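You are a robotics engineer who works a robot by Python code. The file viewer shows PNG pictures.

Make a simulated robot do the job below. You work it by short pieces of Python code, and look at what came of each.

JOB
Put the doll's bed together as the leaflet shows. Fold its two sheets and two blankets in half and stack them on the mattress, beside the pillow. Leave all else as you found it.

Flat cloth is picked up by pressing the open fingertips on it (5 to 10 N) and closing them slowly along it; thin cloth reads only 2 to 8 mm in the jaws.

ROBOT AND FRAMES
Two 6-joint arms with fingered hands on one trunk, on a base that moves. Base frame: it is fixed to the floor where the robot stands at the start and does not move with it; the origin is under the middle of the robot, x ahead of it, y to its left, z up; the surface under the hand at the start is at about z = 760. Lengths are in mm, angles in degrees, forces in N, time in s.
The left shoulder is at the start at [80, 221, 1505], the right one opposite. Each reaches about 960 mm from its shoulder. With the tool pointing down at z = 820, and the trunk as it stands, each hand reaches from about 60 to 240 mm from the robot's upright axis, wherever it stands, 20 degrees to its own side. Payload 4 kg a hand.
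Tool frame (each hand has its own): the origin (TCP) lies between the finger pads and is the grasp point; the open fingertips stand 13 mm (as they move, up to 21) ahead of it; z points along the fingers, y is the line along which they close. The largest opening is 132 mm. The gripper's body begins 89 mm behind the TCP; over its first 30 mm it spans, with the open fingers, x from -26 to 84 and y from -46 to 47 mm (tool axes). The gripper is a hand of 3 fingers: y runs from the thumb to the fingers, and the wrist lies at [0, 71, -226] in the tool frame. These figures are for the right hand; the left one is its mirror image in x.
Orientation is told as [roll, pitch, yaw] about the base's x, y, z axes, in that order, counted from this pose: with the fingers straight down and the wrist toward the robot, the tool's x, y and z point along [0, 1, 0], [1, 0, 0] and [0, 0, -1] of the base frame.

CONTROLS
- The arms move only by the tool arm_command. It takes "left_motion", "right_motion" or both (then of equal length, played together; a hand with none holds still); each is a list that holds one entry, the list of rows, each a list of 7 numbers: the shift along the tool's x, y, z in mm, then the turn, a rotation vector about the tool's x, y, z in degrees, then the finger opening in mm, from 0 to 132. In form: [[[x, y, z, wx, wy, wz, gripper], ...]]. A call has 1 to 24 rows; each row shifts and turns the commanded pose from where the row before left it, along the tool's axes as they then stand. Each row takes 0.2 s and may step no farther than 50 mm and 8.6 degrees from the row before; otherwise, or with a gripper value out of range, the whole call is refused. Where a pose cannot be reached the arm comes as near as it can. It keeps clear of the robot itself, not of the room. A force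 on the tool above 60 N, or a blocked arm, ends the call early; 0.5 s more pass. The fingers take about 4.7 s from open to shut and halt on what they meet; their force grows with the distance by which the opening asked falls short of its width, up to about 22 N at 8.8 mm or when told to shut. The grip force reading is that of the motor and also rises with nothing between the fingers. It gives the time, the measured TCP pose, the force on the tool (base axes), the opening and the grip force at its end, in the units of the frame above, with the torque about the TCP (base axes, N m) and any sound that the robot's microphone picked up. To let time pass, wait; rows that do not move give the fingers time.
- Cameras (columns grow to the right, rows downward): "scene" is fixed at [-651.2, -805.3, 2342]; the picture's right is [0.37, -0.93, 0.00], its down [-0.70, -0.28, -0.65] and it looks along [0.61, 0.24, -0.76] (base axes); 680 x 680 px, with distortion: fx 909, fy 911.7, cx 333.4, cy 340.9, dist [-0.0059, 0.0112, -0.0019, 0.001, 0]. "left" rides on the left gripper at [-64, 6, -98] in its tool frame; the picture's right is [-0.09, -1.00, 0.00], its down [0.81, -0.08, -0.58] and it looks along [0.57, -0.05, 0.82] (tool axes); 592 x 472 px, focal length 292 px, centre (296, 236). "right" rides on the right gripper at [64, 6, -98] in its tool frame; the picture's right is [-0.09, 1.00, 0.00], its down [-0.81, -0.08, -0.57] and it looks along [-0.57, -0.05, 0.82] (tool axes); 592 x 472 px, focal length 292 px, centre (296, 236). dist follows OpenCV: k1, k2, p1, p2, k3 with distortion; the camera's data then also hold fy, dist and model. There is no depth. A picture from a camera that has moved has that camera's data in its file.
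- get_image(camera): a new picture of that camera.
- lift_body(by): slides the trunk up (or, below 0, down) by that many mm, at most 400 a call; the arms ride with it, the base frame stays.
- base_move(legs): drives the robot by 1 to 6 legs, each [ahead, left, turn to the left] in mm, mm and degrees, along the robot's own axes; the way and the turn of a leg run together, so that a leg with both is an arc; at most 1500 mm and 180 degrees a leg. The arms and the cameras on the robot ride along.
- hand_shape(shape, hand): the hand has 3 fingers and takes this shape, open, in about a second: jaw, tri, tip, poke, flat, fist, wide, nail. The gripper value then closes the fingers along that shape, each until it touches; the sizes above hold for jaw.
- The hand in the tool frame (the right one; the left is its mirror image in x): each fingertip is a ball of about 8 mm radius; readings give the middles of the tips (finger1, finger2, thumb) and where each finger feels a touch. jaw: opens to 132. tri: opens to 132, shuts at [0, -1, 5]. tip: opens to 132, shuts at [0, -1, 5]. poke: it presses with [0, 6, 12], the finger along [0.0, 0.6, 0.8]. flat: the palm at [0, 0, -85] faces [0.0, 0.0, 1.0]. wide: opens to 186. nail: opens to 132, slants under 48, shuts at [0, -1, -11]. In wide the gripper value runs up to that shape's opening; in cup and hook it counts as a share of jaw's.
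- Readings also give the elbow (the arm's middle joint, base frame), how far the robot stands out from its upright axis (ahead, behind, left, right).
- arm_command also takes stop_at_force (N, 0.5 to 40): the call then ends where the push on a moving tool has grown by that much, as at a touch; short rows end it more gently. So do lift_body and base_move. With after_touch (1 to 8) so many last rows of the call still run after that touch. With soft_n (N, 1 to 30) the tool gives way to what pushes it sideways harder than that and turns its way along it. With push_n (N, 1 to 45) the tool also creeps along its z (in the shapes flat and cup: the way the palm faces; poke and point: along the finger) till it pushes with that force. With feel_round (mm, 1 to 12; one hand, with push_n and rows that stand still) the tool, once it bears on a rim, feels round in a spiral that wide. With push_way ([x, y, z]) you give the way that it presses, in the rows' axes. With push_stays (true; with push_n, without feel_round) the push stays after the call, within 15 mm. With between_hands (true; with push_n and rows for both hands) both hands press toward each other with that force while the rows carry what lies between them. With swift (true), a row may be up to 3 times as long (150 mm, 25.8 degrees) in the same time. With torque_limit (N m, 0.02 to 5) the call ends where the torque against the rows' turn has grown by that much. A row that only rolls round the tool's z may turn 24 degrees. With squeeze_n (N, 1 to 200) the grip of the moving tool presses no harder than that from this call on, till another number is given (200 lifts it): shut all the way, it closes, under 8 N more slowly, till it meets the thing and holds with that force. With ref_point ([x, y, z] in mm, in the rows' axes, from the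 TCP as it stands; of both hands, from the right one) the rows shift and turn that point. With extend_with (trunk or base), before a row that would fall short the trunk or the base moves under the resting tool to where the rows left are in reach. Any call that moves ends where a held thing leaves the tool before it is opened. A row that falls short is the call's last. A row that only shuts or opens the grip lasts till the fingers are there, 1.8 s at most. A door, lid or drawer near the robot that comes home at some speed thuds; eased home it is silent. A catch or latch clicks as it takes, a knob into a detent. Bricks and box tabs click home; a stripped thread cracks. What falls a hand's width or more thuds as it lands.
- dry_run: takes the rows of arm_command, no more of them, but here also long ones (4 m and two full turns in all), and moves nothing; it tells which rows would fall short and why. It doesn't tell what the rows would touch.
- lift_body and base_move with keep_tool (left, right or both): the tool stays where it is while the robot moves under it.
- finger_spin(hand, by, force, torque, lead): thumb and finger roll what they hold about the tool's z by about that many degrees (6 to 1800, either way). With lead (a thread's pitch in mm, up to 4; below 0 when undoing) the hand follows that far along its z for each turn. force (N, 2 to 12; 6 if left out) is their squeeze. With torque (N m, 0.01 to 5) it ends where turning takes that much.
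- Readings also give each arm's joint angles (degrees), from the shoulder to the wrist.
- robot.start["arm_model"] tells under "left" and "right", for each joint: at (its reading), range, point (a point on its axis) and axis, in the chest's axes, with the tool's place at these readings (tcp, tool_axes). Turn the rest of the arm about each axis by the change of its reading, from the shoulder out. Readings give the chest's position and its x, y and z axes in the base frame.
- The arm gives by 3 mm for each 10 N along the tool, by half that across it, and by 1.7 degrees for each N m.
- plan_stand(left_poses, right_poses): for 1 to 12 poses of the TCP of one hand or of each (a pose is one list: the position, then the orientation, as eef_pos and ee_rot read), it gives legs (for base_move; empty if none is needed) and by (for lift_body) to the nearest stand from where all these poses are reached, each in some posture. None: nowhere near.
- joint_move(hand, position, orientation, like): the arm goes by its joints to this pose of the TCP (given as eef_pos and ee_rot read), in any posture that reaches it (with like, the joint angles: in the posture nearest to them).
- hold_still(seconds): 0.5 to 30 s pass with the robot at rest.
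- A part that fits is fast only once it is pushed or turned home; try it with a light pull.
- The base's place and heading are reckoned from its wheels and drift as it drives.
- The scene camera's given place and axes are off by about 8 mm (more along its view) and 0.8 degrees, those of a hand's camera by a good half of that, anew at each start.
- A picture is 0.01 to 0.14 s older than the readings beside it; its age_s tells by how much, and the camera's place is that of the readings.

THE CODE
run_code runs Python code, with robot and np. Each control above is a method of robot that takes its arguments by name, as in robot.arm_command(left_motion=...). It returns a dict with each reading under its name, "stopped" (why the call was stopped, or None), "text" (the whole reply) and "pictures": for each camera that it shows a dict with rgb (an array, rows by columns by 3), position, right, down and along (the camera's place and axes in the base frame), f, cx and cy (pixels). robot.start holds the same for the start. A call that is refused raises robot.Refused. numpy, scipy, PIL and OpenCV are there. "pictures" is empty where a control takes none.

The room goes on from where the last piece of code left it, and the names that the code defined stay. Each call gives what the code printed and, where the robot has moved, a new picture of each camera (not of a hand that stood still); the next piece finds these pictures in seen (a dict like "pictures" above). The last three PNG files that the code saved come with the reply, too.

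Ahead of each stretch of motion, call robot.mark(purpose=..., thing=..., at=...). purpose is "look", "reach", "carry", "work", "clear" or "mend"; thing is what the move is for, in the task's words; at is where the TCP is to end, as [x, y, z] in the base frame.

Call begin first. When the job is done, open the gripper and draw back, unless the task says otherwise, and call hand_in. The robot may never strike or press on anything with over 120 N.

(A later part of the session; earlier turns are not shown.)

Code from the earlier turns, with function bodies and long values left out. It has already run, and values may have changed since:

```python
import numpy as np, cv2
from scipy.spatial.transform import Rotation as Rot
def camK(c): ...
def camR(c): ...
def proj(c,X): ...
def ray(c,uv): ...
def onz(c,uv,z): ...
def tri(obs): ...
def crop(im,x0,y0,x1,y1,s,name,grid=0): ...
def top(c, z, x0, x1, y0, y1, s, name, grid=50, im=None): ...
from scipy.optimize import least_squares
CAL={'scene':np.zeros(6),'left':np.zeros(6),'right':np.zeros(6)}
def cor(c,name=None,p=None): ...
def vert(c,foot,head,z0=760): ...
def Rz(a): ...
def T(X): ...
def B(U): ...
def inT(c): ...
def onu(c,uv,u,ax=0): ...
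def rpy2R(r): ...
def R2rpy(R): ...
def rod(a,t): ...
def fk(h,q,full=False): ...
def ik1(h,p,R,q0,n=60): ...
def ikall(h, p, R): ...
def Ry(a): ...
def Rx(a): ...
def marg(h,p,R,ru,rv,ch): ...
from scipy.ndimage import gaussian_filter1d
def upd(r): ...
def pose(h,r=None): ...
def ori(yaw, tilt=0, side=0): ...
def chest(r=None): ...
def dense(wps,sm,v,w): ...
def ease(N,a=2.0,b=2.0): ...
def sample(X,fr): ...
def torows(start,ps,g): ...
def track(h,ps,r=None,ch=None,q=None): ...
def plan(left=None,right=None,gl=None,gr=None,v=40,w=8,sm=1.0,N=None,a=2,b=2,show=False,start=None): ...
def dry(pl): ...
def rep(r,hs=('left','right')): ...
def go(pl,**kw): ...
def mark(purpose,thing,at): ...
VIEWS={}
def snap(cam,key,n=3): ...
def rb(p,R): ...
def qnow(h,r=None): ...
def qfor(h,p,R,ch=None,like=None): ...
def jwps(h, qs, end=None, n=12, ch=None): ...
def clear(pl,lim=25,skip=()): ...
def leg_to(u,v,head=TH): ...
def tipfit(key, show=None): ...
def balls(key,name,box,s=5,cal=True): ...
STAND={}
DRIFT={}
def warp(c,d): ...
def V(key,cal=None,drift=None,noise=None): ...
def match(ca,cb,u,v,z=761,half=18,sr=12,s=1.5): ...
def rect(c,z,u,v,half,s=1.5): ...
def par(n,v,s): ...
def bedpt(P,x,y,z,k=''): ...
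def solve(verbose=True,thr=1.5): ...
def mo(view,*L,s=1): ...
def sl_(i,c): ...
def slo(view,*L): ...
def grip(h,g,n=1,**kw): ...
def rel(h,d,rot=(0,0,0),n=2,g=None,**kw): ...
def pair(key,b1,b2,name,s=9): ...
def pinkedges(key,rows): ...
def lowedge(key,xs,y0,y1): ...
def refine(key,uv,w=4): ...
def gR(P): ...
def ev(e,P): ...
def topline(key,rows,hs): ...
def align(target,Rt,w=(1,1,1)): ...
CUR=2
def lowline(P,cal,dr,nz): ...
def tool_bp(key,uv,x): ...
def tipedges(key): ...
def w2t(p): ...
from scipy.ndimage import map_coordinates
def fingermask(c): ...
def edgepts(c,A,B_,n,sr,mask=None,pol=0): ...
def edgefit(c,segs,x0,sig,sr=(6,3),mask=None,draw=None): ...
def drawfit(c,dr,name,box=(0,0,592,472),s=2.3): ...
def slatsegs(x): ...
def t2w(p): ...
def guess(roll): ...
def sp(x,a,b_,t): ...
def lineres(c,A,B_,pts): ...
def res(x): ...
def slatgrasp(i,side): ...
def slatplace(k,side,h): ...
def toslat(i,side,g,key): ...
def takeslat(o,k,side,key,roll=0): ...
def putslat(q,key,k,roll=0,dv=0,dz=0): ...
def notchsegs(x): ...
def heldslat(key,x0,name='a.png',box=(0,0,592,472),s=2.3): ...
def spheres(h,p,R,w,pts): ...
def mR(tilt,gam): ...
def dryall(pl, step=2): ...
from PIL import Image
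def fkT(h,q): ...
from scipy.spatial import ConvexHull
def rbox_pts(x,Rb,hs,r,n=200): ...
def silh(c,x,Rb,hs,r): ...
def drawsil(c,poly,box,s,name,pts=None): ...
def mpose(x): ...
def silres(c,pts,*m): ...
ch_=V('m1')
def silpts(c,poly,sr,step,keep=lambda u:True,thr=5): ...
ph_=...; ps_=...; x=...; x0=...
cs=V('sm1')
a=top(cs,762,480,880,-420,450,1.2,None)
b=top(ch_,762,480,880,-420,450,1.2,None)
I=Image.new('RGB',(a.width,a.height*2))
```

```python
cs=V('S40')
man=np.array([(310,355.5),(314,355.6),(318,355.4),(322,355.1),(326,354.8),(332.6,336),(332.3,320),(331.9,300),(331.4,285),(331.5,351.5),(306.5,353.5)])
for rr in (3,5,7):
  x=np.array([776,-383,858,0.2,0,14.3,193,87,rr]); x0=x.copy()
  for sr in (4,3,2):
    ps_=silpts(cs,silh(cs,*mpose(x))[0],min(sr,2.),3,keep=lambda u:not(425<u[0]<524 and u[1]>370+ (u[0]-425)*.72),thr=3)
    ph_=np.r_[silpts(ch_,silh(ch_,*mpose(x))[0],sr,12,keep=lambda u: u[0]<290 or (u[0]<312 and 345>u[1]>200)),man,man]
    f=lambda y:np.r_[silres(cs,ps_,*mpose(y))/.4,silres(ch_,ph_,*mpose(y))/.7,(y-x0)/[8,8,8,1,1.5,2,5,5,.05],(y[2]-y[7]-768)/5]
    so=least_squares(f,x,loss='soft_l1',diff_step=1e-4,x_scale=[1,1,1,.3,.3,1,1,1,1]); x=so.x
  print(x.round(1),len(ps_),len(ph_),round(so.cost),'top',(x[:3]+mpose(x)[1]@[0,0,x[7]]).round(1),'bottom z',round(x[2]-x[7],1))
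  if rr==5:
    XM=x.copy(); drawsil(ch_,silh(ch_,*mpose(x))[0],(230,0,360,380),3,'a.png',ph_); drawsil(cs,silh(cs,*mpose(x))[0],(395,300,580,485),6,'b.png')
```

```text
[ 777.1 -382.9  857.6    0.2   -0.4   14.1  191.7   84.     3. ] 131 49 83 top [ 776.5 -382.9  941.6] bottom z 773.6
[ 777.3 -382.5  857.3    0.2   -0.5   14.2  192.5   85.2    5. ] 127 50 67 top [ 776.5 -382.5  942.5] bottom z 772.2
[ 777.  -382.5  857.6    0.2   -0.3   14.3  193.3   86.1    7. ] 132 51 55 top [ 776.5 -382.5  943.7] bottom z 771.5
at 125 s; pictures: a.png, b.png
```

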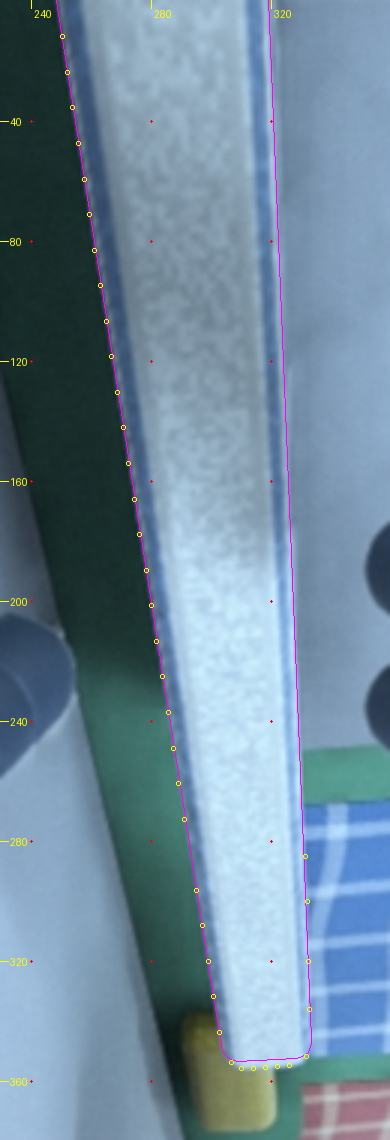

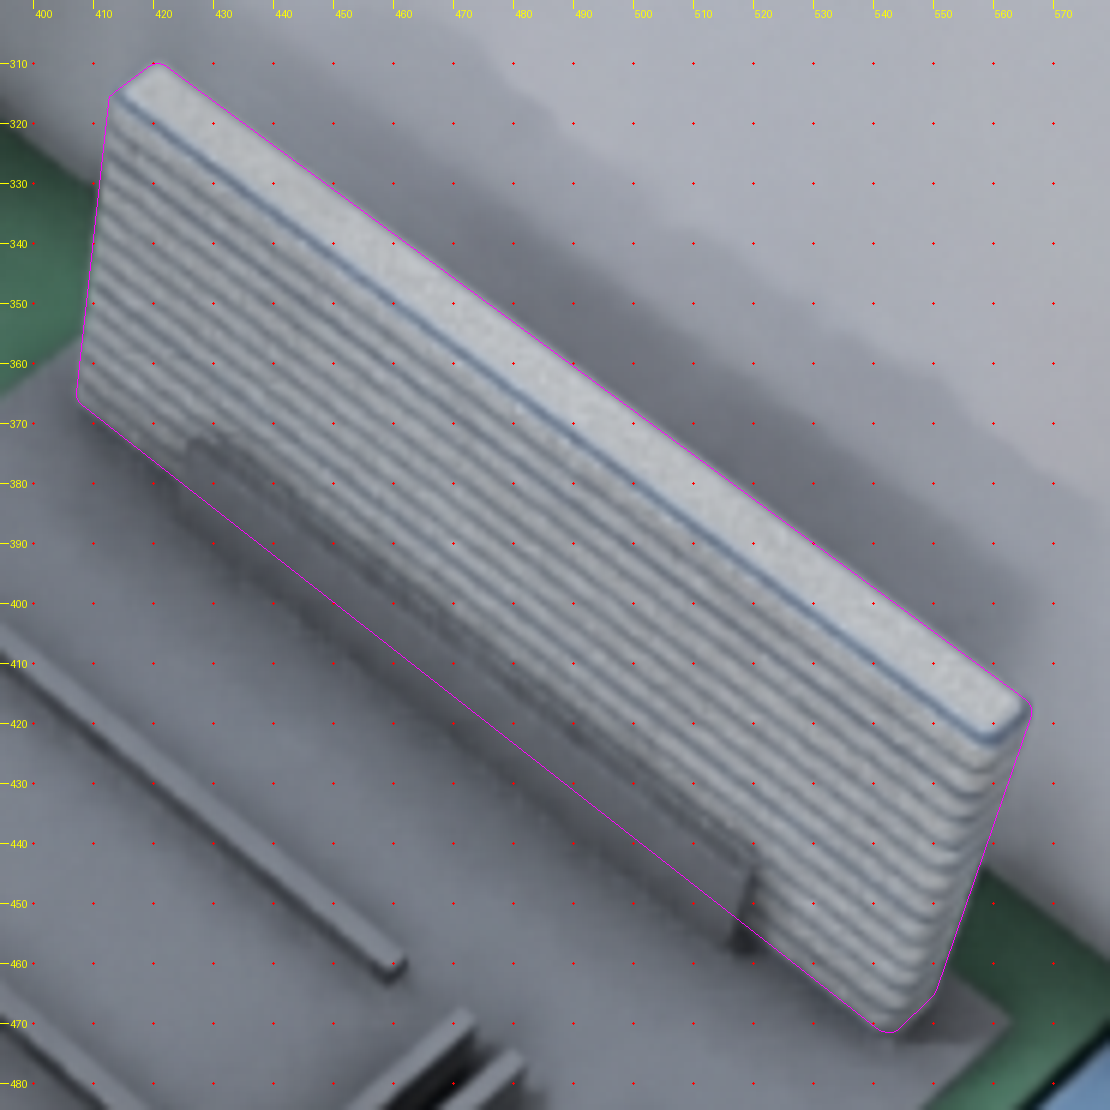

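```python
Rg=Rz(.15)@mR(0,3)
pg=w2t([776.3,-382.5,931])
pl=plan(right=[(pg,Rg)],N=5,a=1,b=2.5); clear(pl,20,skip=('mattress',))
mark('reach','mattress',pg)
r=go(pl,stop_at_force=None) if False else go(pl)
c=snap('right','m2'); STAND['m2']=CUR
if not r['stopped'] and np.linalg.norm(r['right_wrist_force'])<2:
    r=grip('right',0,1,squeeze_n=200)
c=snap('right','m3'); STAND['m3']=CUR
crop(VIEWS['m2']['rgb'],0,0,592,472,2.2,'a.png',40)
```

```text
right N 5 step 18.4 0.2 ikerr 0.3 margins [ 97.  80.  46. 159.  55.   4.] dq 3.0 qend [  -9.   44.   48.   -5.  -52. -168.]
right clearance {}
arm to arm (332, 'flange', 'forearm', 4)
right T [ 775.8 -382.7  930.7] rpy [  -2.9    0.1 -179.9] F [0.1 0.3 0. ] M [-40.  15.  10.] w 41.1 gf 0.1 q [-9.4, 42.9, 0.0, 49.5, -4.8, -52.3, -168.2]
t 126.4 stopped: None chest z 1430.4 {"right joints allow a turn about the tool's z of": [50.0, 0.0]}
right T [ 775.9 -382.6  930.2] rpy [  -2.9    0.1 -179.9] F [-0.3  0.1 -0.1] M [-31.  -3. -20.] w 21.3 gf 22.2 q [-9.4, 42.9, 0.0, 49.5, -4.8, -52.2, -168.1]
t 128.3 stopped: None chest z 1430.4 {'left_mean force': [0.14, -0.44, 0.14], 'right_mean force': [-0.06, 0.12, -0.04], 'right_touch': [[11.1, 11.2, 4.2], [-11.1, 11.2, 4.0], [-0.2, -10.3, 2.5]], "right joints allow a turn about the tool's z of": [50.0, 0.0]}
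[[[11.9, 16.3, 4.0], [-11.8, 15.6, 4.2], [0.0, -16.5, 2.0]]]
at 128 s; pictures: scene, right, a.png
```

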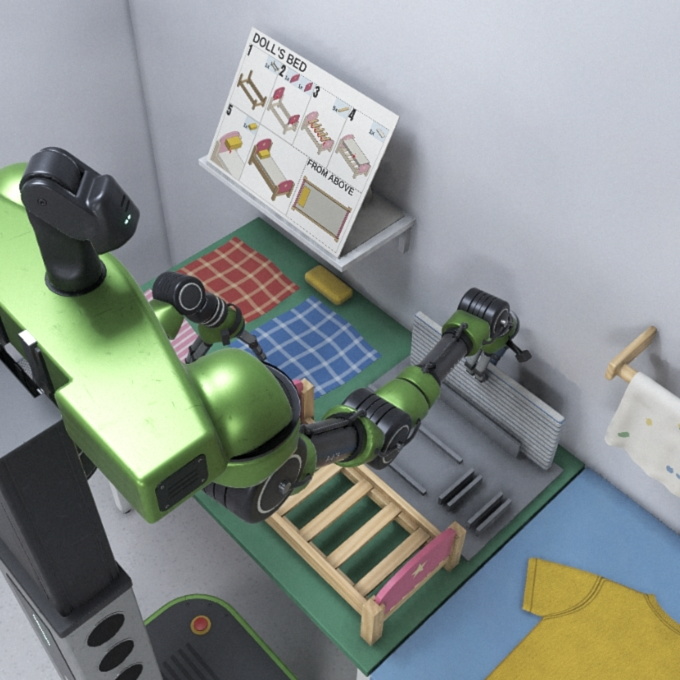

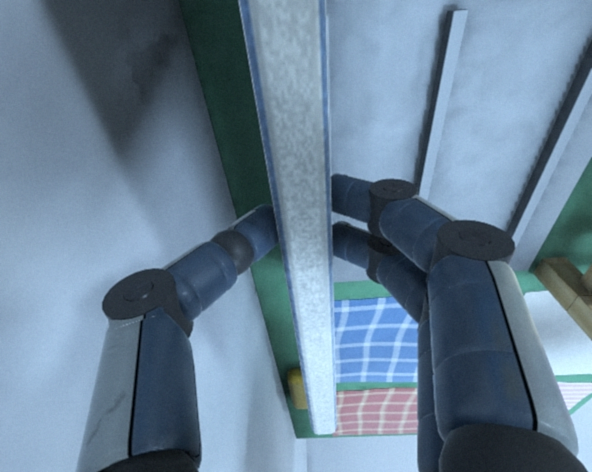

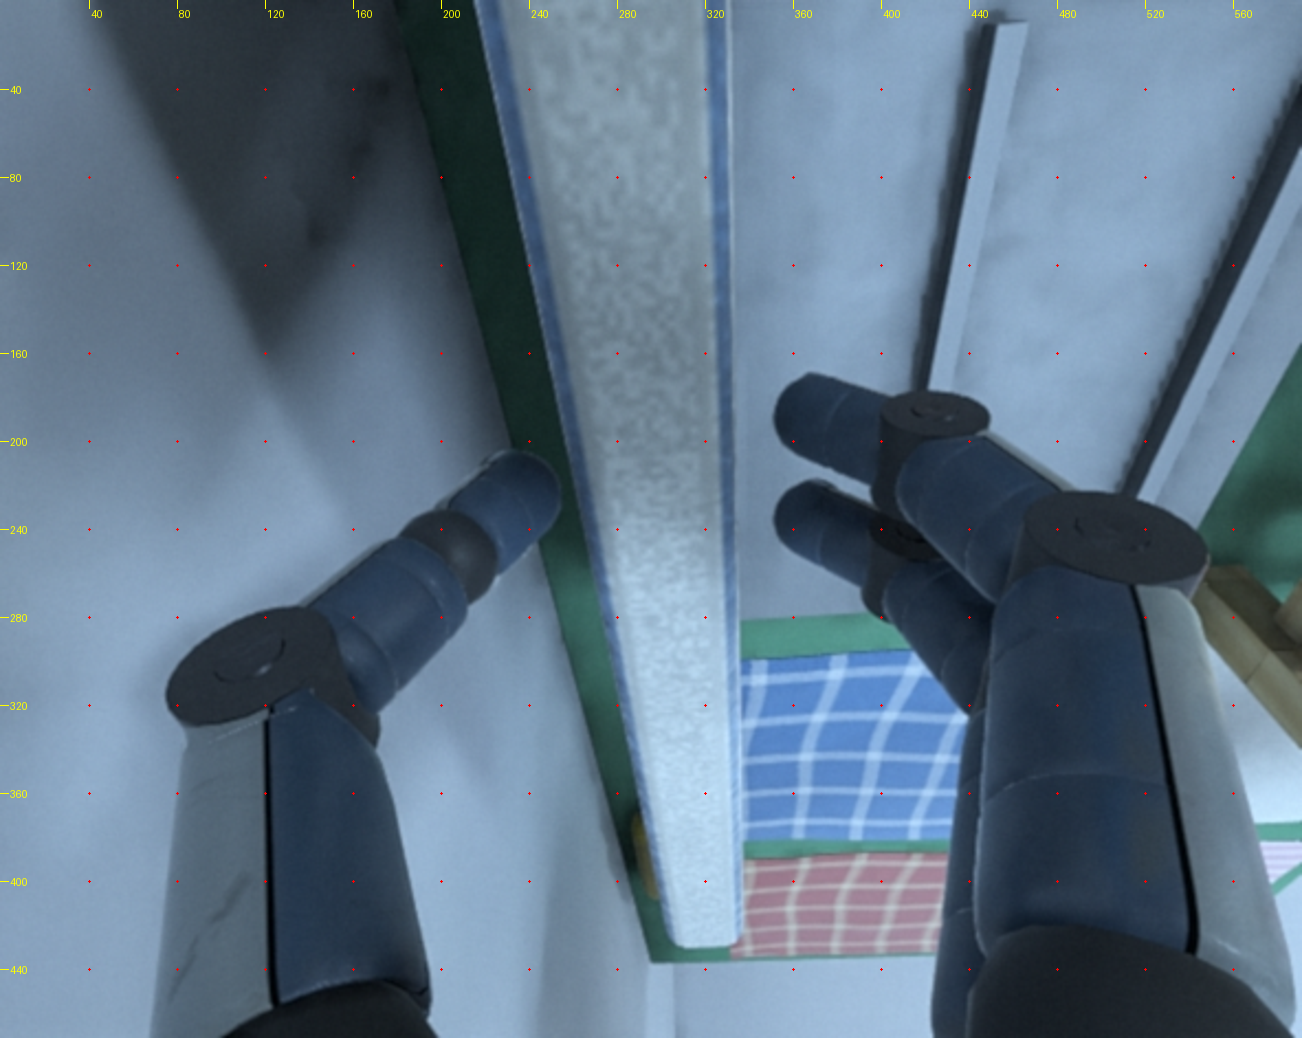

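```python
def rbox_pts(x,Rb,hs,r,n=300):
    i=np.arange(n)+.5; ph=np.arccos(1-2*i/n); th=np.pi*(1+5**.5)*i
    S=np.c_[np.cos(th)*np.sin(ph),np.sin(th)*np.sin(ph),np.cos(ph)]; r=np.broadcast_to(r,3)
    Cn=np.array([[a,b,c] for a in(-1,1) for b in(-1,1) for c in(-1,1)])*(np.array(hs)-r)
    return (Cn@Rb.T+x),(S*r)@Rb.T
def mpose(x): return x[:3],Rz(x[3])@Ry(x[4]),[x[5],x[6],x[7]],[x[8],x[9],x[10]]
c2=V('m2'); I=crop(c2['rgb'],280,380,360,450,10,'c.png',10)
man2=np.array([(310,429.8),(315,429.9),(320,429.8),(325,429.6),(330,429.2),(304.5,427.5),(335,426.5),(337,415),(336.7,395),(336.5,370),(336,340),(335.5,310),(335,290),(334.5,240),(333.3,120),(332.3,40)])
for r0 in ([4,4,4],[4,12,12],[6,8,8]):
  x=np.array([777,-382.5,857,0.2,0,14.3,194,88]+r0,float); x0=x.copy()
  for sr in (4,3,2):
    ps_=silpts(cs,silh(cs,*mpose(x))[0],min(sr,2.),3,keep=lambda u:not(425<u[0]<524 and u[1]>370+ (u[0]-425)*.72),thr=3)
    ph_=np.r_[silpts(ch_,silh(ch_,*mpose(x))[0],sr,12,keep=lambda u: u[0]<290 or (u[0]<312 and 345>u[1]>200)),man,man]
    p2_=np.r_[silpts(c2,silh(c2,*mpose(x))[0],sr,12,keep=lambda u: u[0]<303),man2,man2]
    f=lambda y:np.r_[silres(cs,ps_,*mpose(y))/.4,silres(ch_,ph_,*mpose(y))/.7,silres(c2,p2_,*mpose(y))/.7,(y-x0)/[8,8,8,1,1.5,2,5,5,2,4,4],(y[2]-y[7]-767)/5]
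    so=least_squares(f,x,loss='soft_l1',diff_step=1e-4,x_scale=[1,1,1,.3,.3,1,1,1,1,1,1]); x=so.x
  print(x.round(1).tolist(),round(so.cost),'top',(x[:3]+mpose(x)[1]@[0,0,x[7]]).round(1),'bottom z',round(x[2]-x[7],1))
XM=x.copy()
drawsil(c2,silh(c2,*mpose(x))[0],(200,0,360,450),2.6,'a.png',p2_); drawsil(cs,silh(cs,*mpose(x))[0],(395,300,580,485),6,'b.png')
```

```text
[776.6, -383.9, 857.8, 0.2, 0.1, 14.7, 191.3, 87.1, 8.1, 1.9, 13.7] 45 top [ 776.8 -383.9  944.9] bottom z 770.7
[776.8, -383.0, 857.7, 0.2, 0.0, 14.8, 193.1, 87.8, 8.8, 6.3, 15.0] 66 top [ 776.8 -383.   945.4] bottom z 769.9
[776.3, -383.9, 858.4, 0.2, 0.2, 14.4, 191.8, 86.6, 9.5, 2.5, 9.9] 51 top [ 776.7 -383.9  945. ] bottom z 771.8
at 128 s; pictures: c.png, a.png, b.png
```

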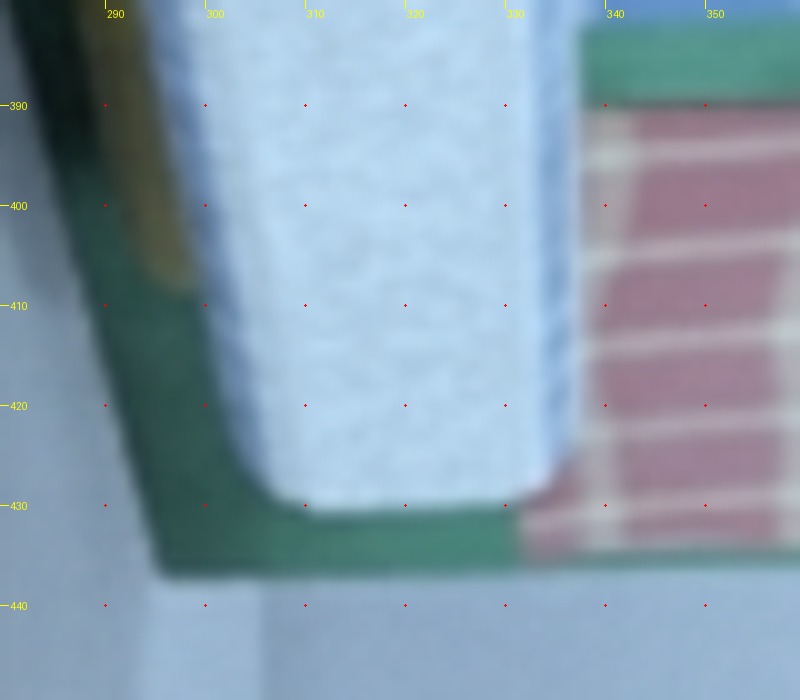

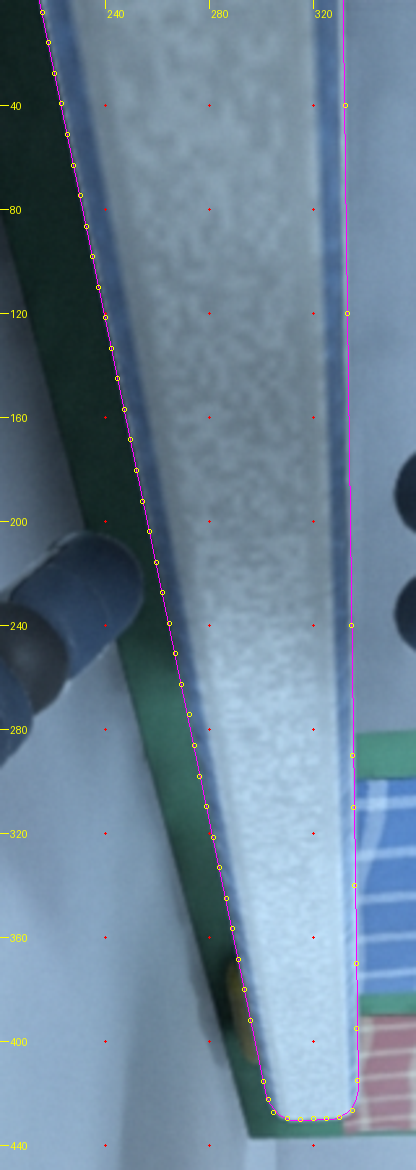

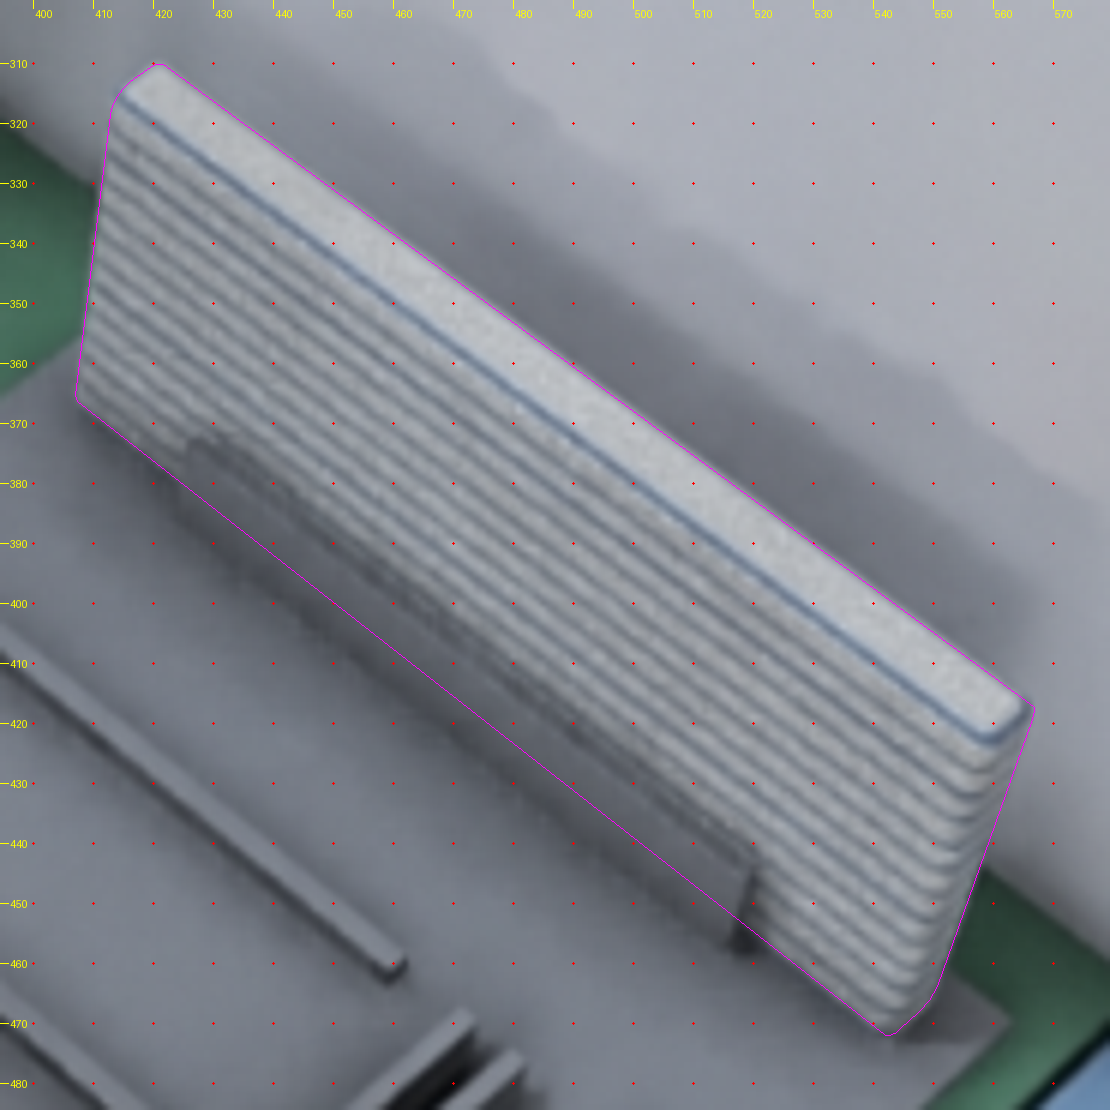

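```python
pg,Rg=pose('right')
MH=np.array([14.6,192.5,87.5])
cm=w2t([776.6,-383.5,857.6]); Rm=Rz(.2)
MT=(Rg.T@(cm-pg),Rg.T@Rm); print(MT[0].round(1))
def mat_at(p,R): return p+R@MT[0],R@MT[1]
def tcp_for(cm,Rm): R=Rm@MT[1].T; return cm-R@MT[0],R
def sect(c,t,r=7):
    a=np.radians(np.arange(0,360,10)); o=[]
    for sx in(-1,1):
        for sz in(-1,1): o.append(np.c_[sx*(MH[0]-r)+r*np.cos(a),np.zeros(36),sz*(MH[2]-r)+r*np.sin(a)])
    o=np.concatenate(o); h=ConvexHull(o[:,[0,2]]); o=o[h.vertices]
    o=np.concatenate([a_+np.outer(np.linspace(0,1,max(1,int(np.linalg.norm(b_-a_)/3)),endpoint=False),b_-a_) for a_,b_ in zip(o,np.roll(o,-1,0))])
    return o@Ry(t).T+c
def mclear(c,t):
    X=sect(c,t); o={}
    for n,(lo,hi) in {'N':([253,760],[281.1,929]),'F':([463.9,760],[492,929]),'S':([200,700],[500,826.6])}.items():
        q=X[:,[0,2]]; d=np.maximum(np.array(lo)-q,q-np.array(hi)); o[n]=float(np.where((d>0).any(1),np.linalg.norm(np.maximum(d,0),axis=1),d.max(1)).min())
    return o
cp,cR=chest()
def jm(p,R,dz=0):
    o=ikall('right',cR.T@(p-cp-[0,0,dz]),cR.T@R); o=[x for x in o if x[1][4]<0]
    return o[0] if o else (-99,np.zeros(6))
for dz in (0,25):
  print('dz',dz)
  for t in (0,10,20,30,40,50,60,66,73):
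    row=[]
    for zb in (830,860,890,920,940):
        best=None
        for u in range(330,520,4):
            c=np.array([u,-372.2,0]); c[2]=zb-sect(c,t)[:,2].min(); cl=mclear(c,t)
            if min(cl['N'],cl['F'])<(8 if t<70 else 2): continue
            p,R=tcp_for(c,Rz(.2)@Ry(t)); m,q=jm(p,R,dz)
            if best is None or m>best[0]: best=(m,u,c[2],q)
        row.append('--' if best is None else '%3.0f(u%d z%d J6 %d)'%(best[0],best[1],best[2],best[3][4]))
    print(t,row)
```

```text
[ 5.  -0.  72.4]
dz 0
0 [' 13(u410 z917 J6 -85)', ' 11(u422 z947 J6 -91)', ' 10(u430 z977 J6 -97)', '  8(u434 z1007 J6 -103)', '  7(u434 z1027 J6 -107)']
10 [' 13(u362 z917 J6 -96)', ' 12(u374 z947 J6 -102)', '  8(u426 z977 J6 -106)', '  4(u454 z1007 J6 -110)', '  5(u514 z1027 J6 -109)']
20 [' 10(u382 z915 J6 -104)', '  8(u442 z945 J6 -107)', '  3(u454 z975 J6 -111)', ' -0(u466 z1005 J6 -115)', '  1(u518 z1025 J6 -114)']
30 ['  7(u426 z910 J6 -107)', '  3(u442 z940 J6 -111)', ' -0(u458 z970 J6 -115)', ' -3(u478 z1000 J6 -117)', ' -2(u518 z1020 J6 -116)']
40 ['  3(u410 z903 J6 -111)', '  1(u438 z933 J6 -114)', ' -2(u462 z963 J6 -116)', ' -3(u486 z993 J6 -118)', ' -2(u518 z1013 J6 -117)']
50 ['  1(u386 z894 J6 -114)', ' -1(u422 z924 J6 -115)', ' -2(u458 z954 J6 -116)', ' -2(u494 z984 J6 -116)', ' -1(u518 z1004 J6 -116)']
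60 ['  1(u374 z883 J6 -114)', ' -3(u390 z913 J6 -117)', ' -2(u442 z943 J6 -116)', '  2(u494 z973 J6 -112)', '  5(u518 z993 J6 -109)']
66 ['--', '--', ' -2(u422 z936 J6 -117)', '  5(u482 z966 J6 -109)', '  5(u494 z986 J6 -109)']
73 ['  6(u370 z867 J6 -108)', '  0(u374 z897 J6 -114)', ' -1(u402 z927 J6 -116)', '  5(u450 z957 J6 -109)', '  5(u462 z977 J6 -110)']
dz 25
0 [' 15(u402 z917 J6 -81)', ' 13(u414 z947 J6 -86)', ' 11(u422 z977 J6 -92)', '  9(u430 z1007 J6 -98)', '  8(u434 z1027 J6 -102)']
10 [' 15(u354 z917 J6 -92)', ' 13(u366 z947 J6 -97)', ' 11(u374 z977 J6 -103)', '  8(u438 z1007 J6 -107)', '  6(u474 z1027 J6 -108)']
20 [' 13(u334 z915 J6 -100)', ' 10(u394 z945 J6 -105)', '  7(u454 z975 J6 -107)', '  3(u466 z1005 J6 -111)', '  4(u518 z1025 J6 -110)']
30 ['  9(u390 z910 J6 -105)', '  7(u442 z940 J6 -107)', '  4(u458 z970 J6 -111)', '  1(u478 z1000 J6 -114)', '  2(u518 z1020 J6 -113)']
40 ['  7(u410 z903 J6 -107)', '  5(u438 z933 J6 -110)', '  2(u462 z963 J6 -112)', '  0(u486 z993 J6 -114)', '  1(u518 z1013 J6 -114)']
50 ['  5(u386 z894 J6 -110)', '  3(u422 z924 J6 -112)', '  2(u458 z954 J6 -113)', '  2(u494 z984 J6 -113)', '  3(u518 z1004 J6 -112)']
60 ['  5(u374 z883 J6 -109)', '  1(u390 z913 J6 -113)', '  3(u442 z943 J6 -112)', '  5(u490 z973 J6 -108)', '  5(u502 z993 J6 -109)']
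66 ['--', '--', '  3(u422 z936 J6 -112)', '  5(u466 z966 J6 -108)', '  5(u478 z986 J6 -109)']
73 ['  5(u370 z867 J6 -101)', '  6(u374 z897 J6 -109)', '  5(u402 z927 J6 -110)', '  5(u434 z957 J6 -108)', '  5(u446 z977 J6 -110)']
at 128 s; pictures: none, as the robot has not moved
```

```python
def mw(u,zb,t,v=-372.0):
    c=np.array([u,v,0.]); c[2]=zb-sect(c,t)[:,2].min(); return tcp_for(w2t(c),Rz(.2)@Ry(t))
for a in [(370,827,73),(370,827,70),(368,827,75)]:
    p,R=mw(*a); print(a,p.round(),jm(p,R,28))
mark('carry','mattress',mw(370,827,73)[0])
r=upd(robot.lift_body(by=28)); rep(r,['right']); print(r['right_touch'])
cp,cR=chest()
p0,R0_=pose('right')
wps=[(p0+[0,0,30],R0_),mw(745,885,0,-382),mw(650,940,2,-379),mw(550,946,5,-378),mw(458,944,12,-378)]
pl=plan(right=wps,v=34,w=5,sm=.8,a=3,b=3); clear(pl,30,skip=('mattress',)); 
for p,R in pl['right']['ps']:
    c,Rm=mat_at(p,R); t=np.degrees(np.arctan2(Rm[0,2],Rm[2,2])); X=sect(c,t); print(c.round(),round(t),'zb %.0f'%X[:,2].min(),{k:round(v) for k,v in mclear(c,t).items()})
dryall(pl)
```

```text
(370, 827, 73) [ 439. -371.  886.] (np.float64(5.143818897707121), array([ -11.8,   37.7,   29.9,    8.6,  -99.5, -166.9]))
(370, 827, 70) [ 438. -371.  894.] (np.float64(6.198192493971732), array([ -12. ,   32.2,   43. ,    8.2, -104. , -165.8]))
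(368, 827, 75) [ 438. -371.  881.] (-99, array([0., 0., 0., 0., 0., 0.]))
right T [ 775.7 -383.2  958.8] rpy [  -2.9    0.1 -179.9] F [-0.3  0.4 -1.6] M [-41. -30. -40.] w 21.3 gf 22.2 q [-9.4, 42.7, 0.0, 49.8, -4.7, -52.4, -168.2]
t 129.4 stopped: None chest z 1458.3 {'right_touch': [[10.4, 11.3, 3.6], [-10.9, 10.9, 4.2], [-0.1, -9.4, 2.2]]}
[[10.4, 11.3, 3.6], [-10.9, 10.9, 4.2], [-0.1, -9.4, 2.2]]
right N 15 step 31.8 2.3 ikerr 0.2 margins [ 91.  80.  22. 158.   4.   3.] dq 8.0 qend [ -16.   14.  125.   -6. -111. -166.]
right clearance {'wall': (27, 'finger', 0)}
arm to arm (296, 'forearm', 'forearm', 14)
[ 775. -384.  891.] 0 zb 804 {'N': 479, 'F': 269, 'S': 261}
[ 773. -384.  907.] 0 zb 819 {'N': 477, 'F': 266, 'S': 258}
[ 765. -384.  931.] 0 zb 843 {'N': 469, 'F': 258, 'S': 251}
[ 750. -383.  958.] 0 zb 870 {'N': 454, 'F': 243, 'S': 240}
[ 728. -382.  980.] 0 zb 892 {'N': 432, 'F': 221, 'S': 224}
[ 701. -381.  997.] 1 zb 910 {'N': 404, 'F': 193, 'S': 206}
[ 673. -380. 1013.] 2 zb 925 {'N': 375, 'F': 164, 'S': 188}
[ 643. -380. 1024.] 2 zb 936 {'N': 345, 'F': 134, 'S': 170}
[ 611. -379. 1029.] 3 zb 942 {'N': 312, 'F': 102, 'S': 151}
[ 578. -379. 1032.] 4 zb 944 {'N': 278, 'F': 69, 'S': 134}
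[ 545. -378. 1033.] 6 zb 945 {'N': 242, 'F': 37, 'S': 123}
[ 510. -378. 1033.] 8 zb 945 {'N': 205, 'F': 18, 'S': 118}
[ 481. -378. 1032.] 10 zb 944 {'N': 173, 'F': 15, 'S': 118}
[ 463. -378. 1031.] 12 zb 944 {'N': 154, 'F': 17, 'S': 117}
[ 457. -378. 1031.] 12 zb 944 {'N': 147, 'F': 20, 'S': 117}
['every row is in reach']
at 129 s; pictures: scene, right, left
```

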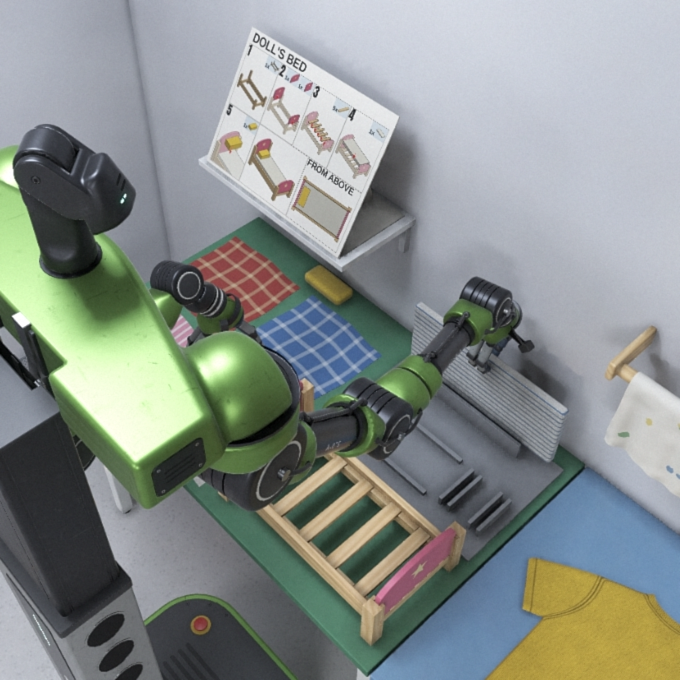

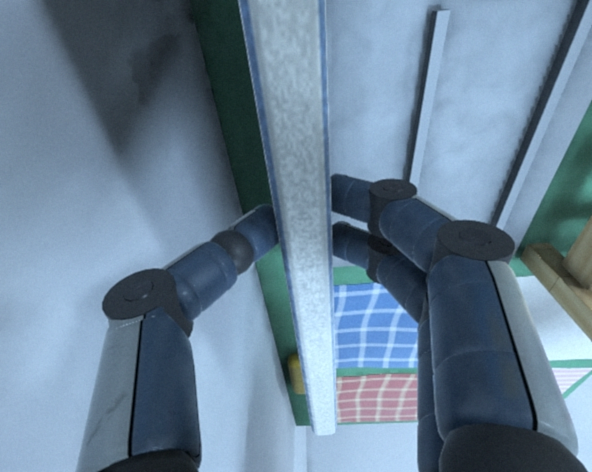

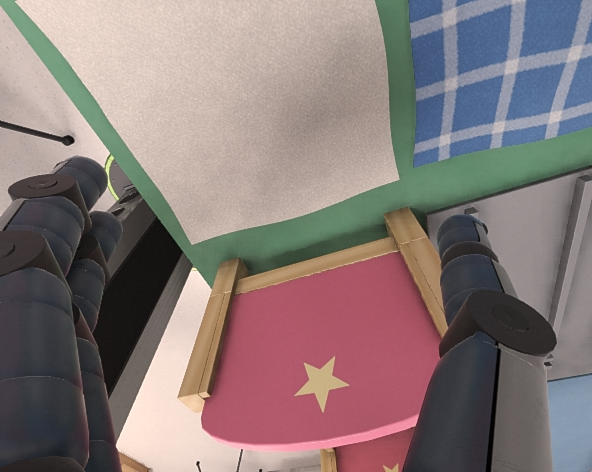

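```python
wps=[(p0+[0,0,50],R0_),mw(745,900,0,-382),mw(650,942,2,-379),mw(550,946,5,-378),mw(458,944,12,-378)]
pl=plan(right=wps,v=34,w=5,sm=.7,a=3,b=3)
r=go(pl); print(r.get('right_touch'))
c=snap('right','m4'); STAND['m4']=CUR; snap('scene','sm4'); snap('left','m4l'); STAND['m4l']=CUR
p,R=pose('right'); cm,Rm=mat_at(p,R); cm=t2w(cm); print(cm)
hs=[10.7,192.5,87.5]
c=V('m4'); drawsil(c,silh(c,cm,Rm,hs,[3,3,3])[0],(0,0,592,472),2.2,'a.png')
c=V('sm4'); drawsil(c,silh(c,cm,Rm,hs,[3,3,3])[0],(280,330,520,640),4.2,'b.png')
```

```text
right N 15 step 32.6 2.3 ikerr 0.2 margins [ 91.  80.  22. 158.   4.   3.] dq 8.0 qend [ -16.   14.  125.   -6. -111. -166.]
right T [ 472.6 -378.6 1102.6] rpy [  -3.1  -12.  -179.6] F [-0.6 -0.9 -1.3] M [ 161. -114.  -10.] w 20.8 gf 22.7 q [-16.2, 14.0, 0.0, 125.4, -5.4, -111.4, -166.2]
t 133.8 stopped: None chest z 1458.3 {'right_touch': [[11.2, 9.8, 4.1], [-12.5, 9.9, 4.1], [-0.1, -10.4, 3.1]], "right joints allow a turn about the tool's z of": [10.0, -10.0]}
[[11.2, 9.8, 4.1], [-12.5, 9.9, 4.1], [-0.1, -10.4, 3.1]]
[ 458.1 -379.4 1031.6]
at 134 s; pictures: scene, right, a.png, b.png
```

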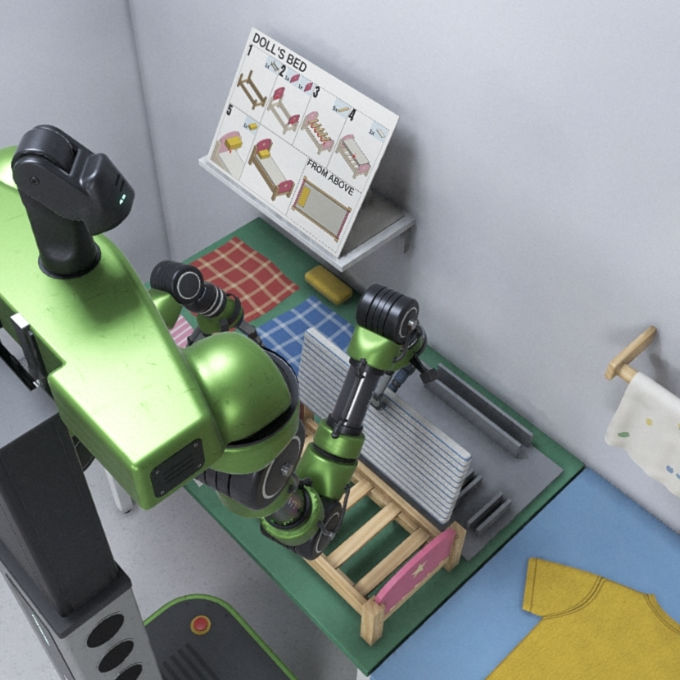

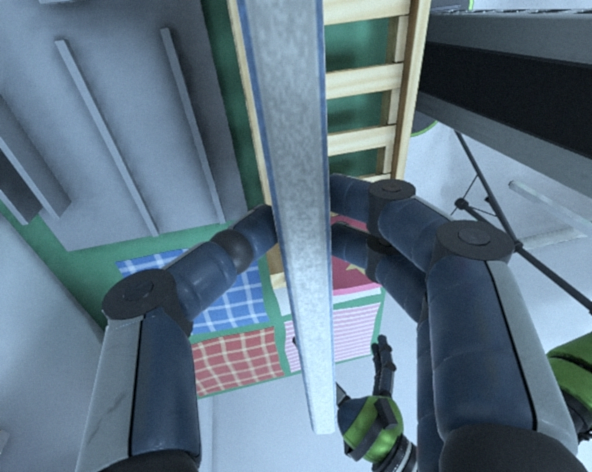

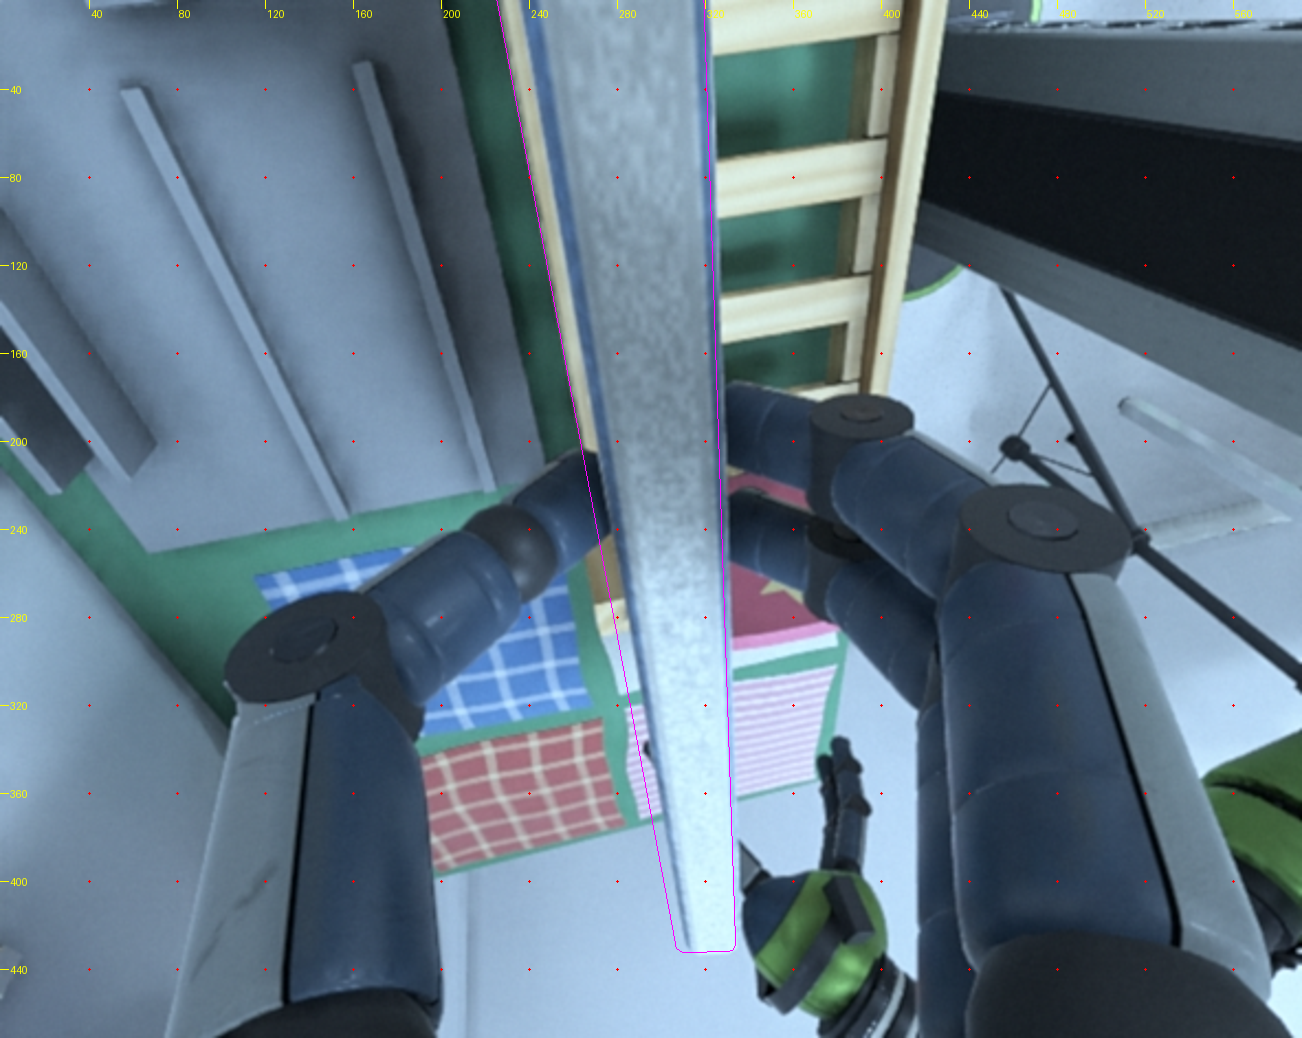

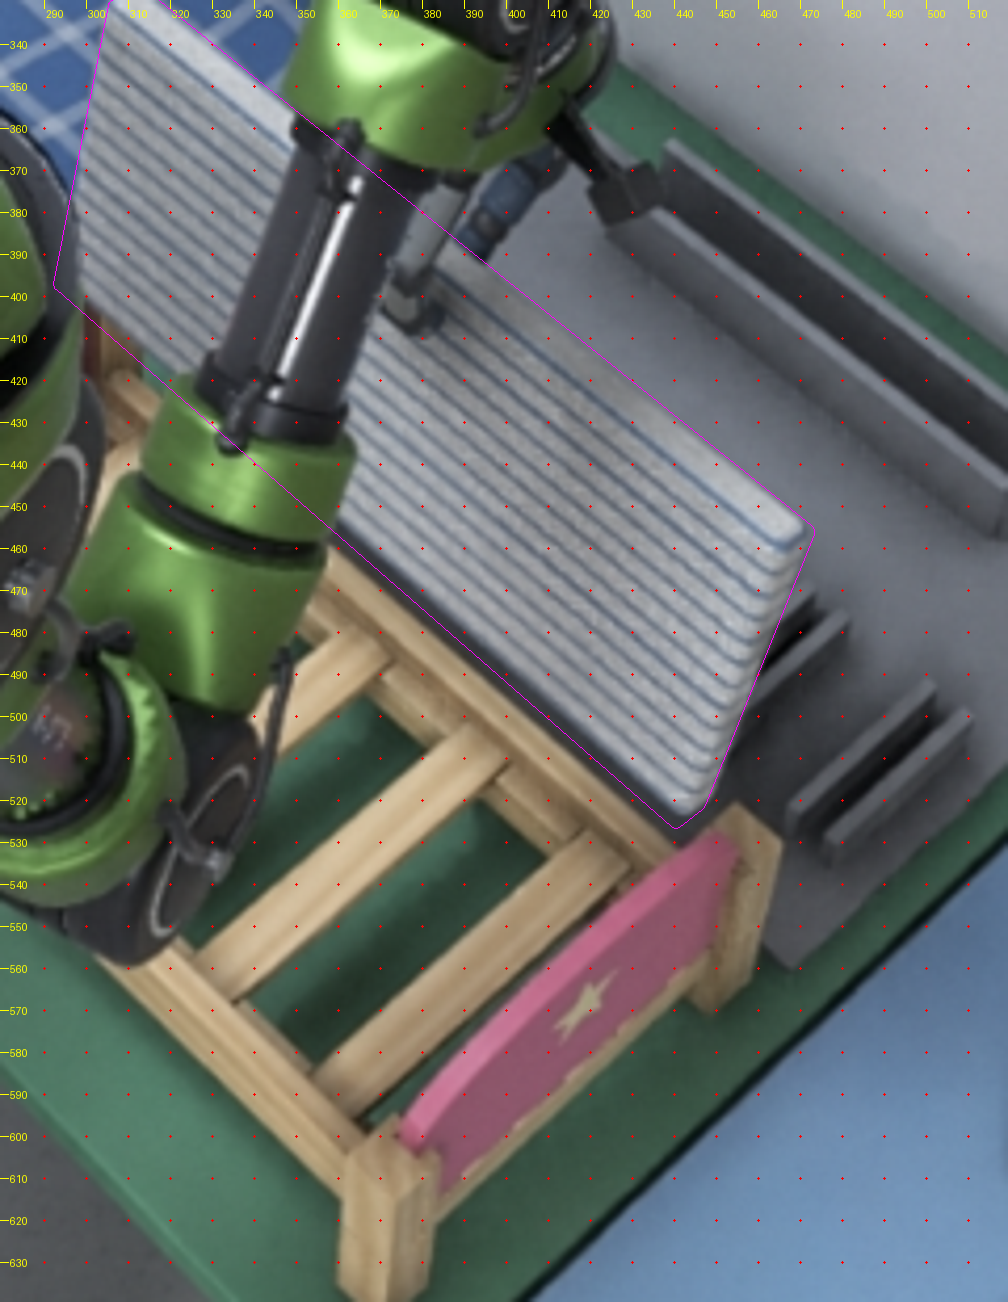

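```python
def heldfit(ks,kr,keeps,x0=None,name=None,box=(270,310,500,620),man=None):
    p,R=VIEWS[kr]['pose']; cm,Rm=mat_at(p,R); cm=t2w(cm); pw=t2w(p)+R@[0,0,4]
    def m(y):
        D=Rx(y[3])@Ry(y[4])@Rz(y[5]); return pw+D@(cm-pw)+Rm@y[:3],D@Rm,[y[6],y[7],y[8]],[5,5,8]
    x=np.array([0,0,0,0,-2,0,10,192.5,87.5]) if x0 is None else np.array(x0,float); pr=x.copy(); c=V(ks); h=V(kr)
    for sr in (4,3,2):
        a=silpts(c,silh(c,*m(x))[0],sr,3,keep=keeps,thr=4); b=silpts(h,silh(h,*m(x))[0],sr+2,8,keep=lambda u:not(165<u[1]<300),thr=4)
        f=lambda y:np.r_[silres(c,a,*m(y))/.4,silres(h,b,*m(y))/1.5,(y-pr)/[1.5,1.5,2,1.5,8,1.5,2,2,2]]
        so=least_squares(f,x,loss='soft_l1',diff_step=None,x_scale=1.); x=so.x
    cc,Rr,_,_=m(x); print('fit',x.round(1).tolist(),'centre',cc.round(1),'rot xyz',Rot.from_matrix(Rr).as_euler('yxz',degrees=True).round(1)[[1,0,2]],len(a),len(b),round(so.cost))
    if name:
        I1=drawsil(c,silh(c,*m(x))[0],box,3.6,None,a); I2=drawsil(h,silh(h,*m(x))[0],(200,0,380,472),2.36,None,b)
        I=Image.new('RGB',(I1.width+I2.width,max(I1.height,I2.height))); I.paste(I1,(0,0)); I.paste(I2,(I1.width,0)); I.save(name)
    return x,cc,Rr
x4=heldfit('sm4','m4',lambda u:(u[0]>398 or (u[0]>365 and u[1]>440) or (299<u[0]<345 and u[1]<375)),name='a.png')
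```

```text
fit [-1.1, 1.0, 0.2, 0.3, -3.0, 0.2, 10.2, 192.9, 88.3] centre [ 460.6 -378.1 1031.3] rot xyz [0.4 9.1 0.7] 139 88 76
at 134 s; pictures: a.png
```

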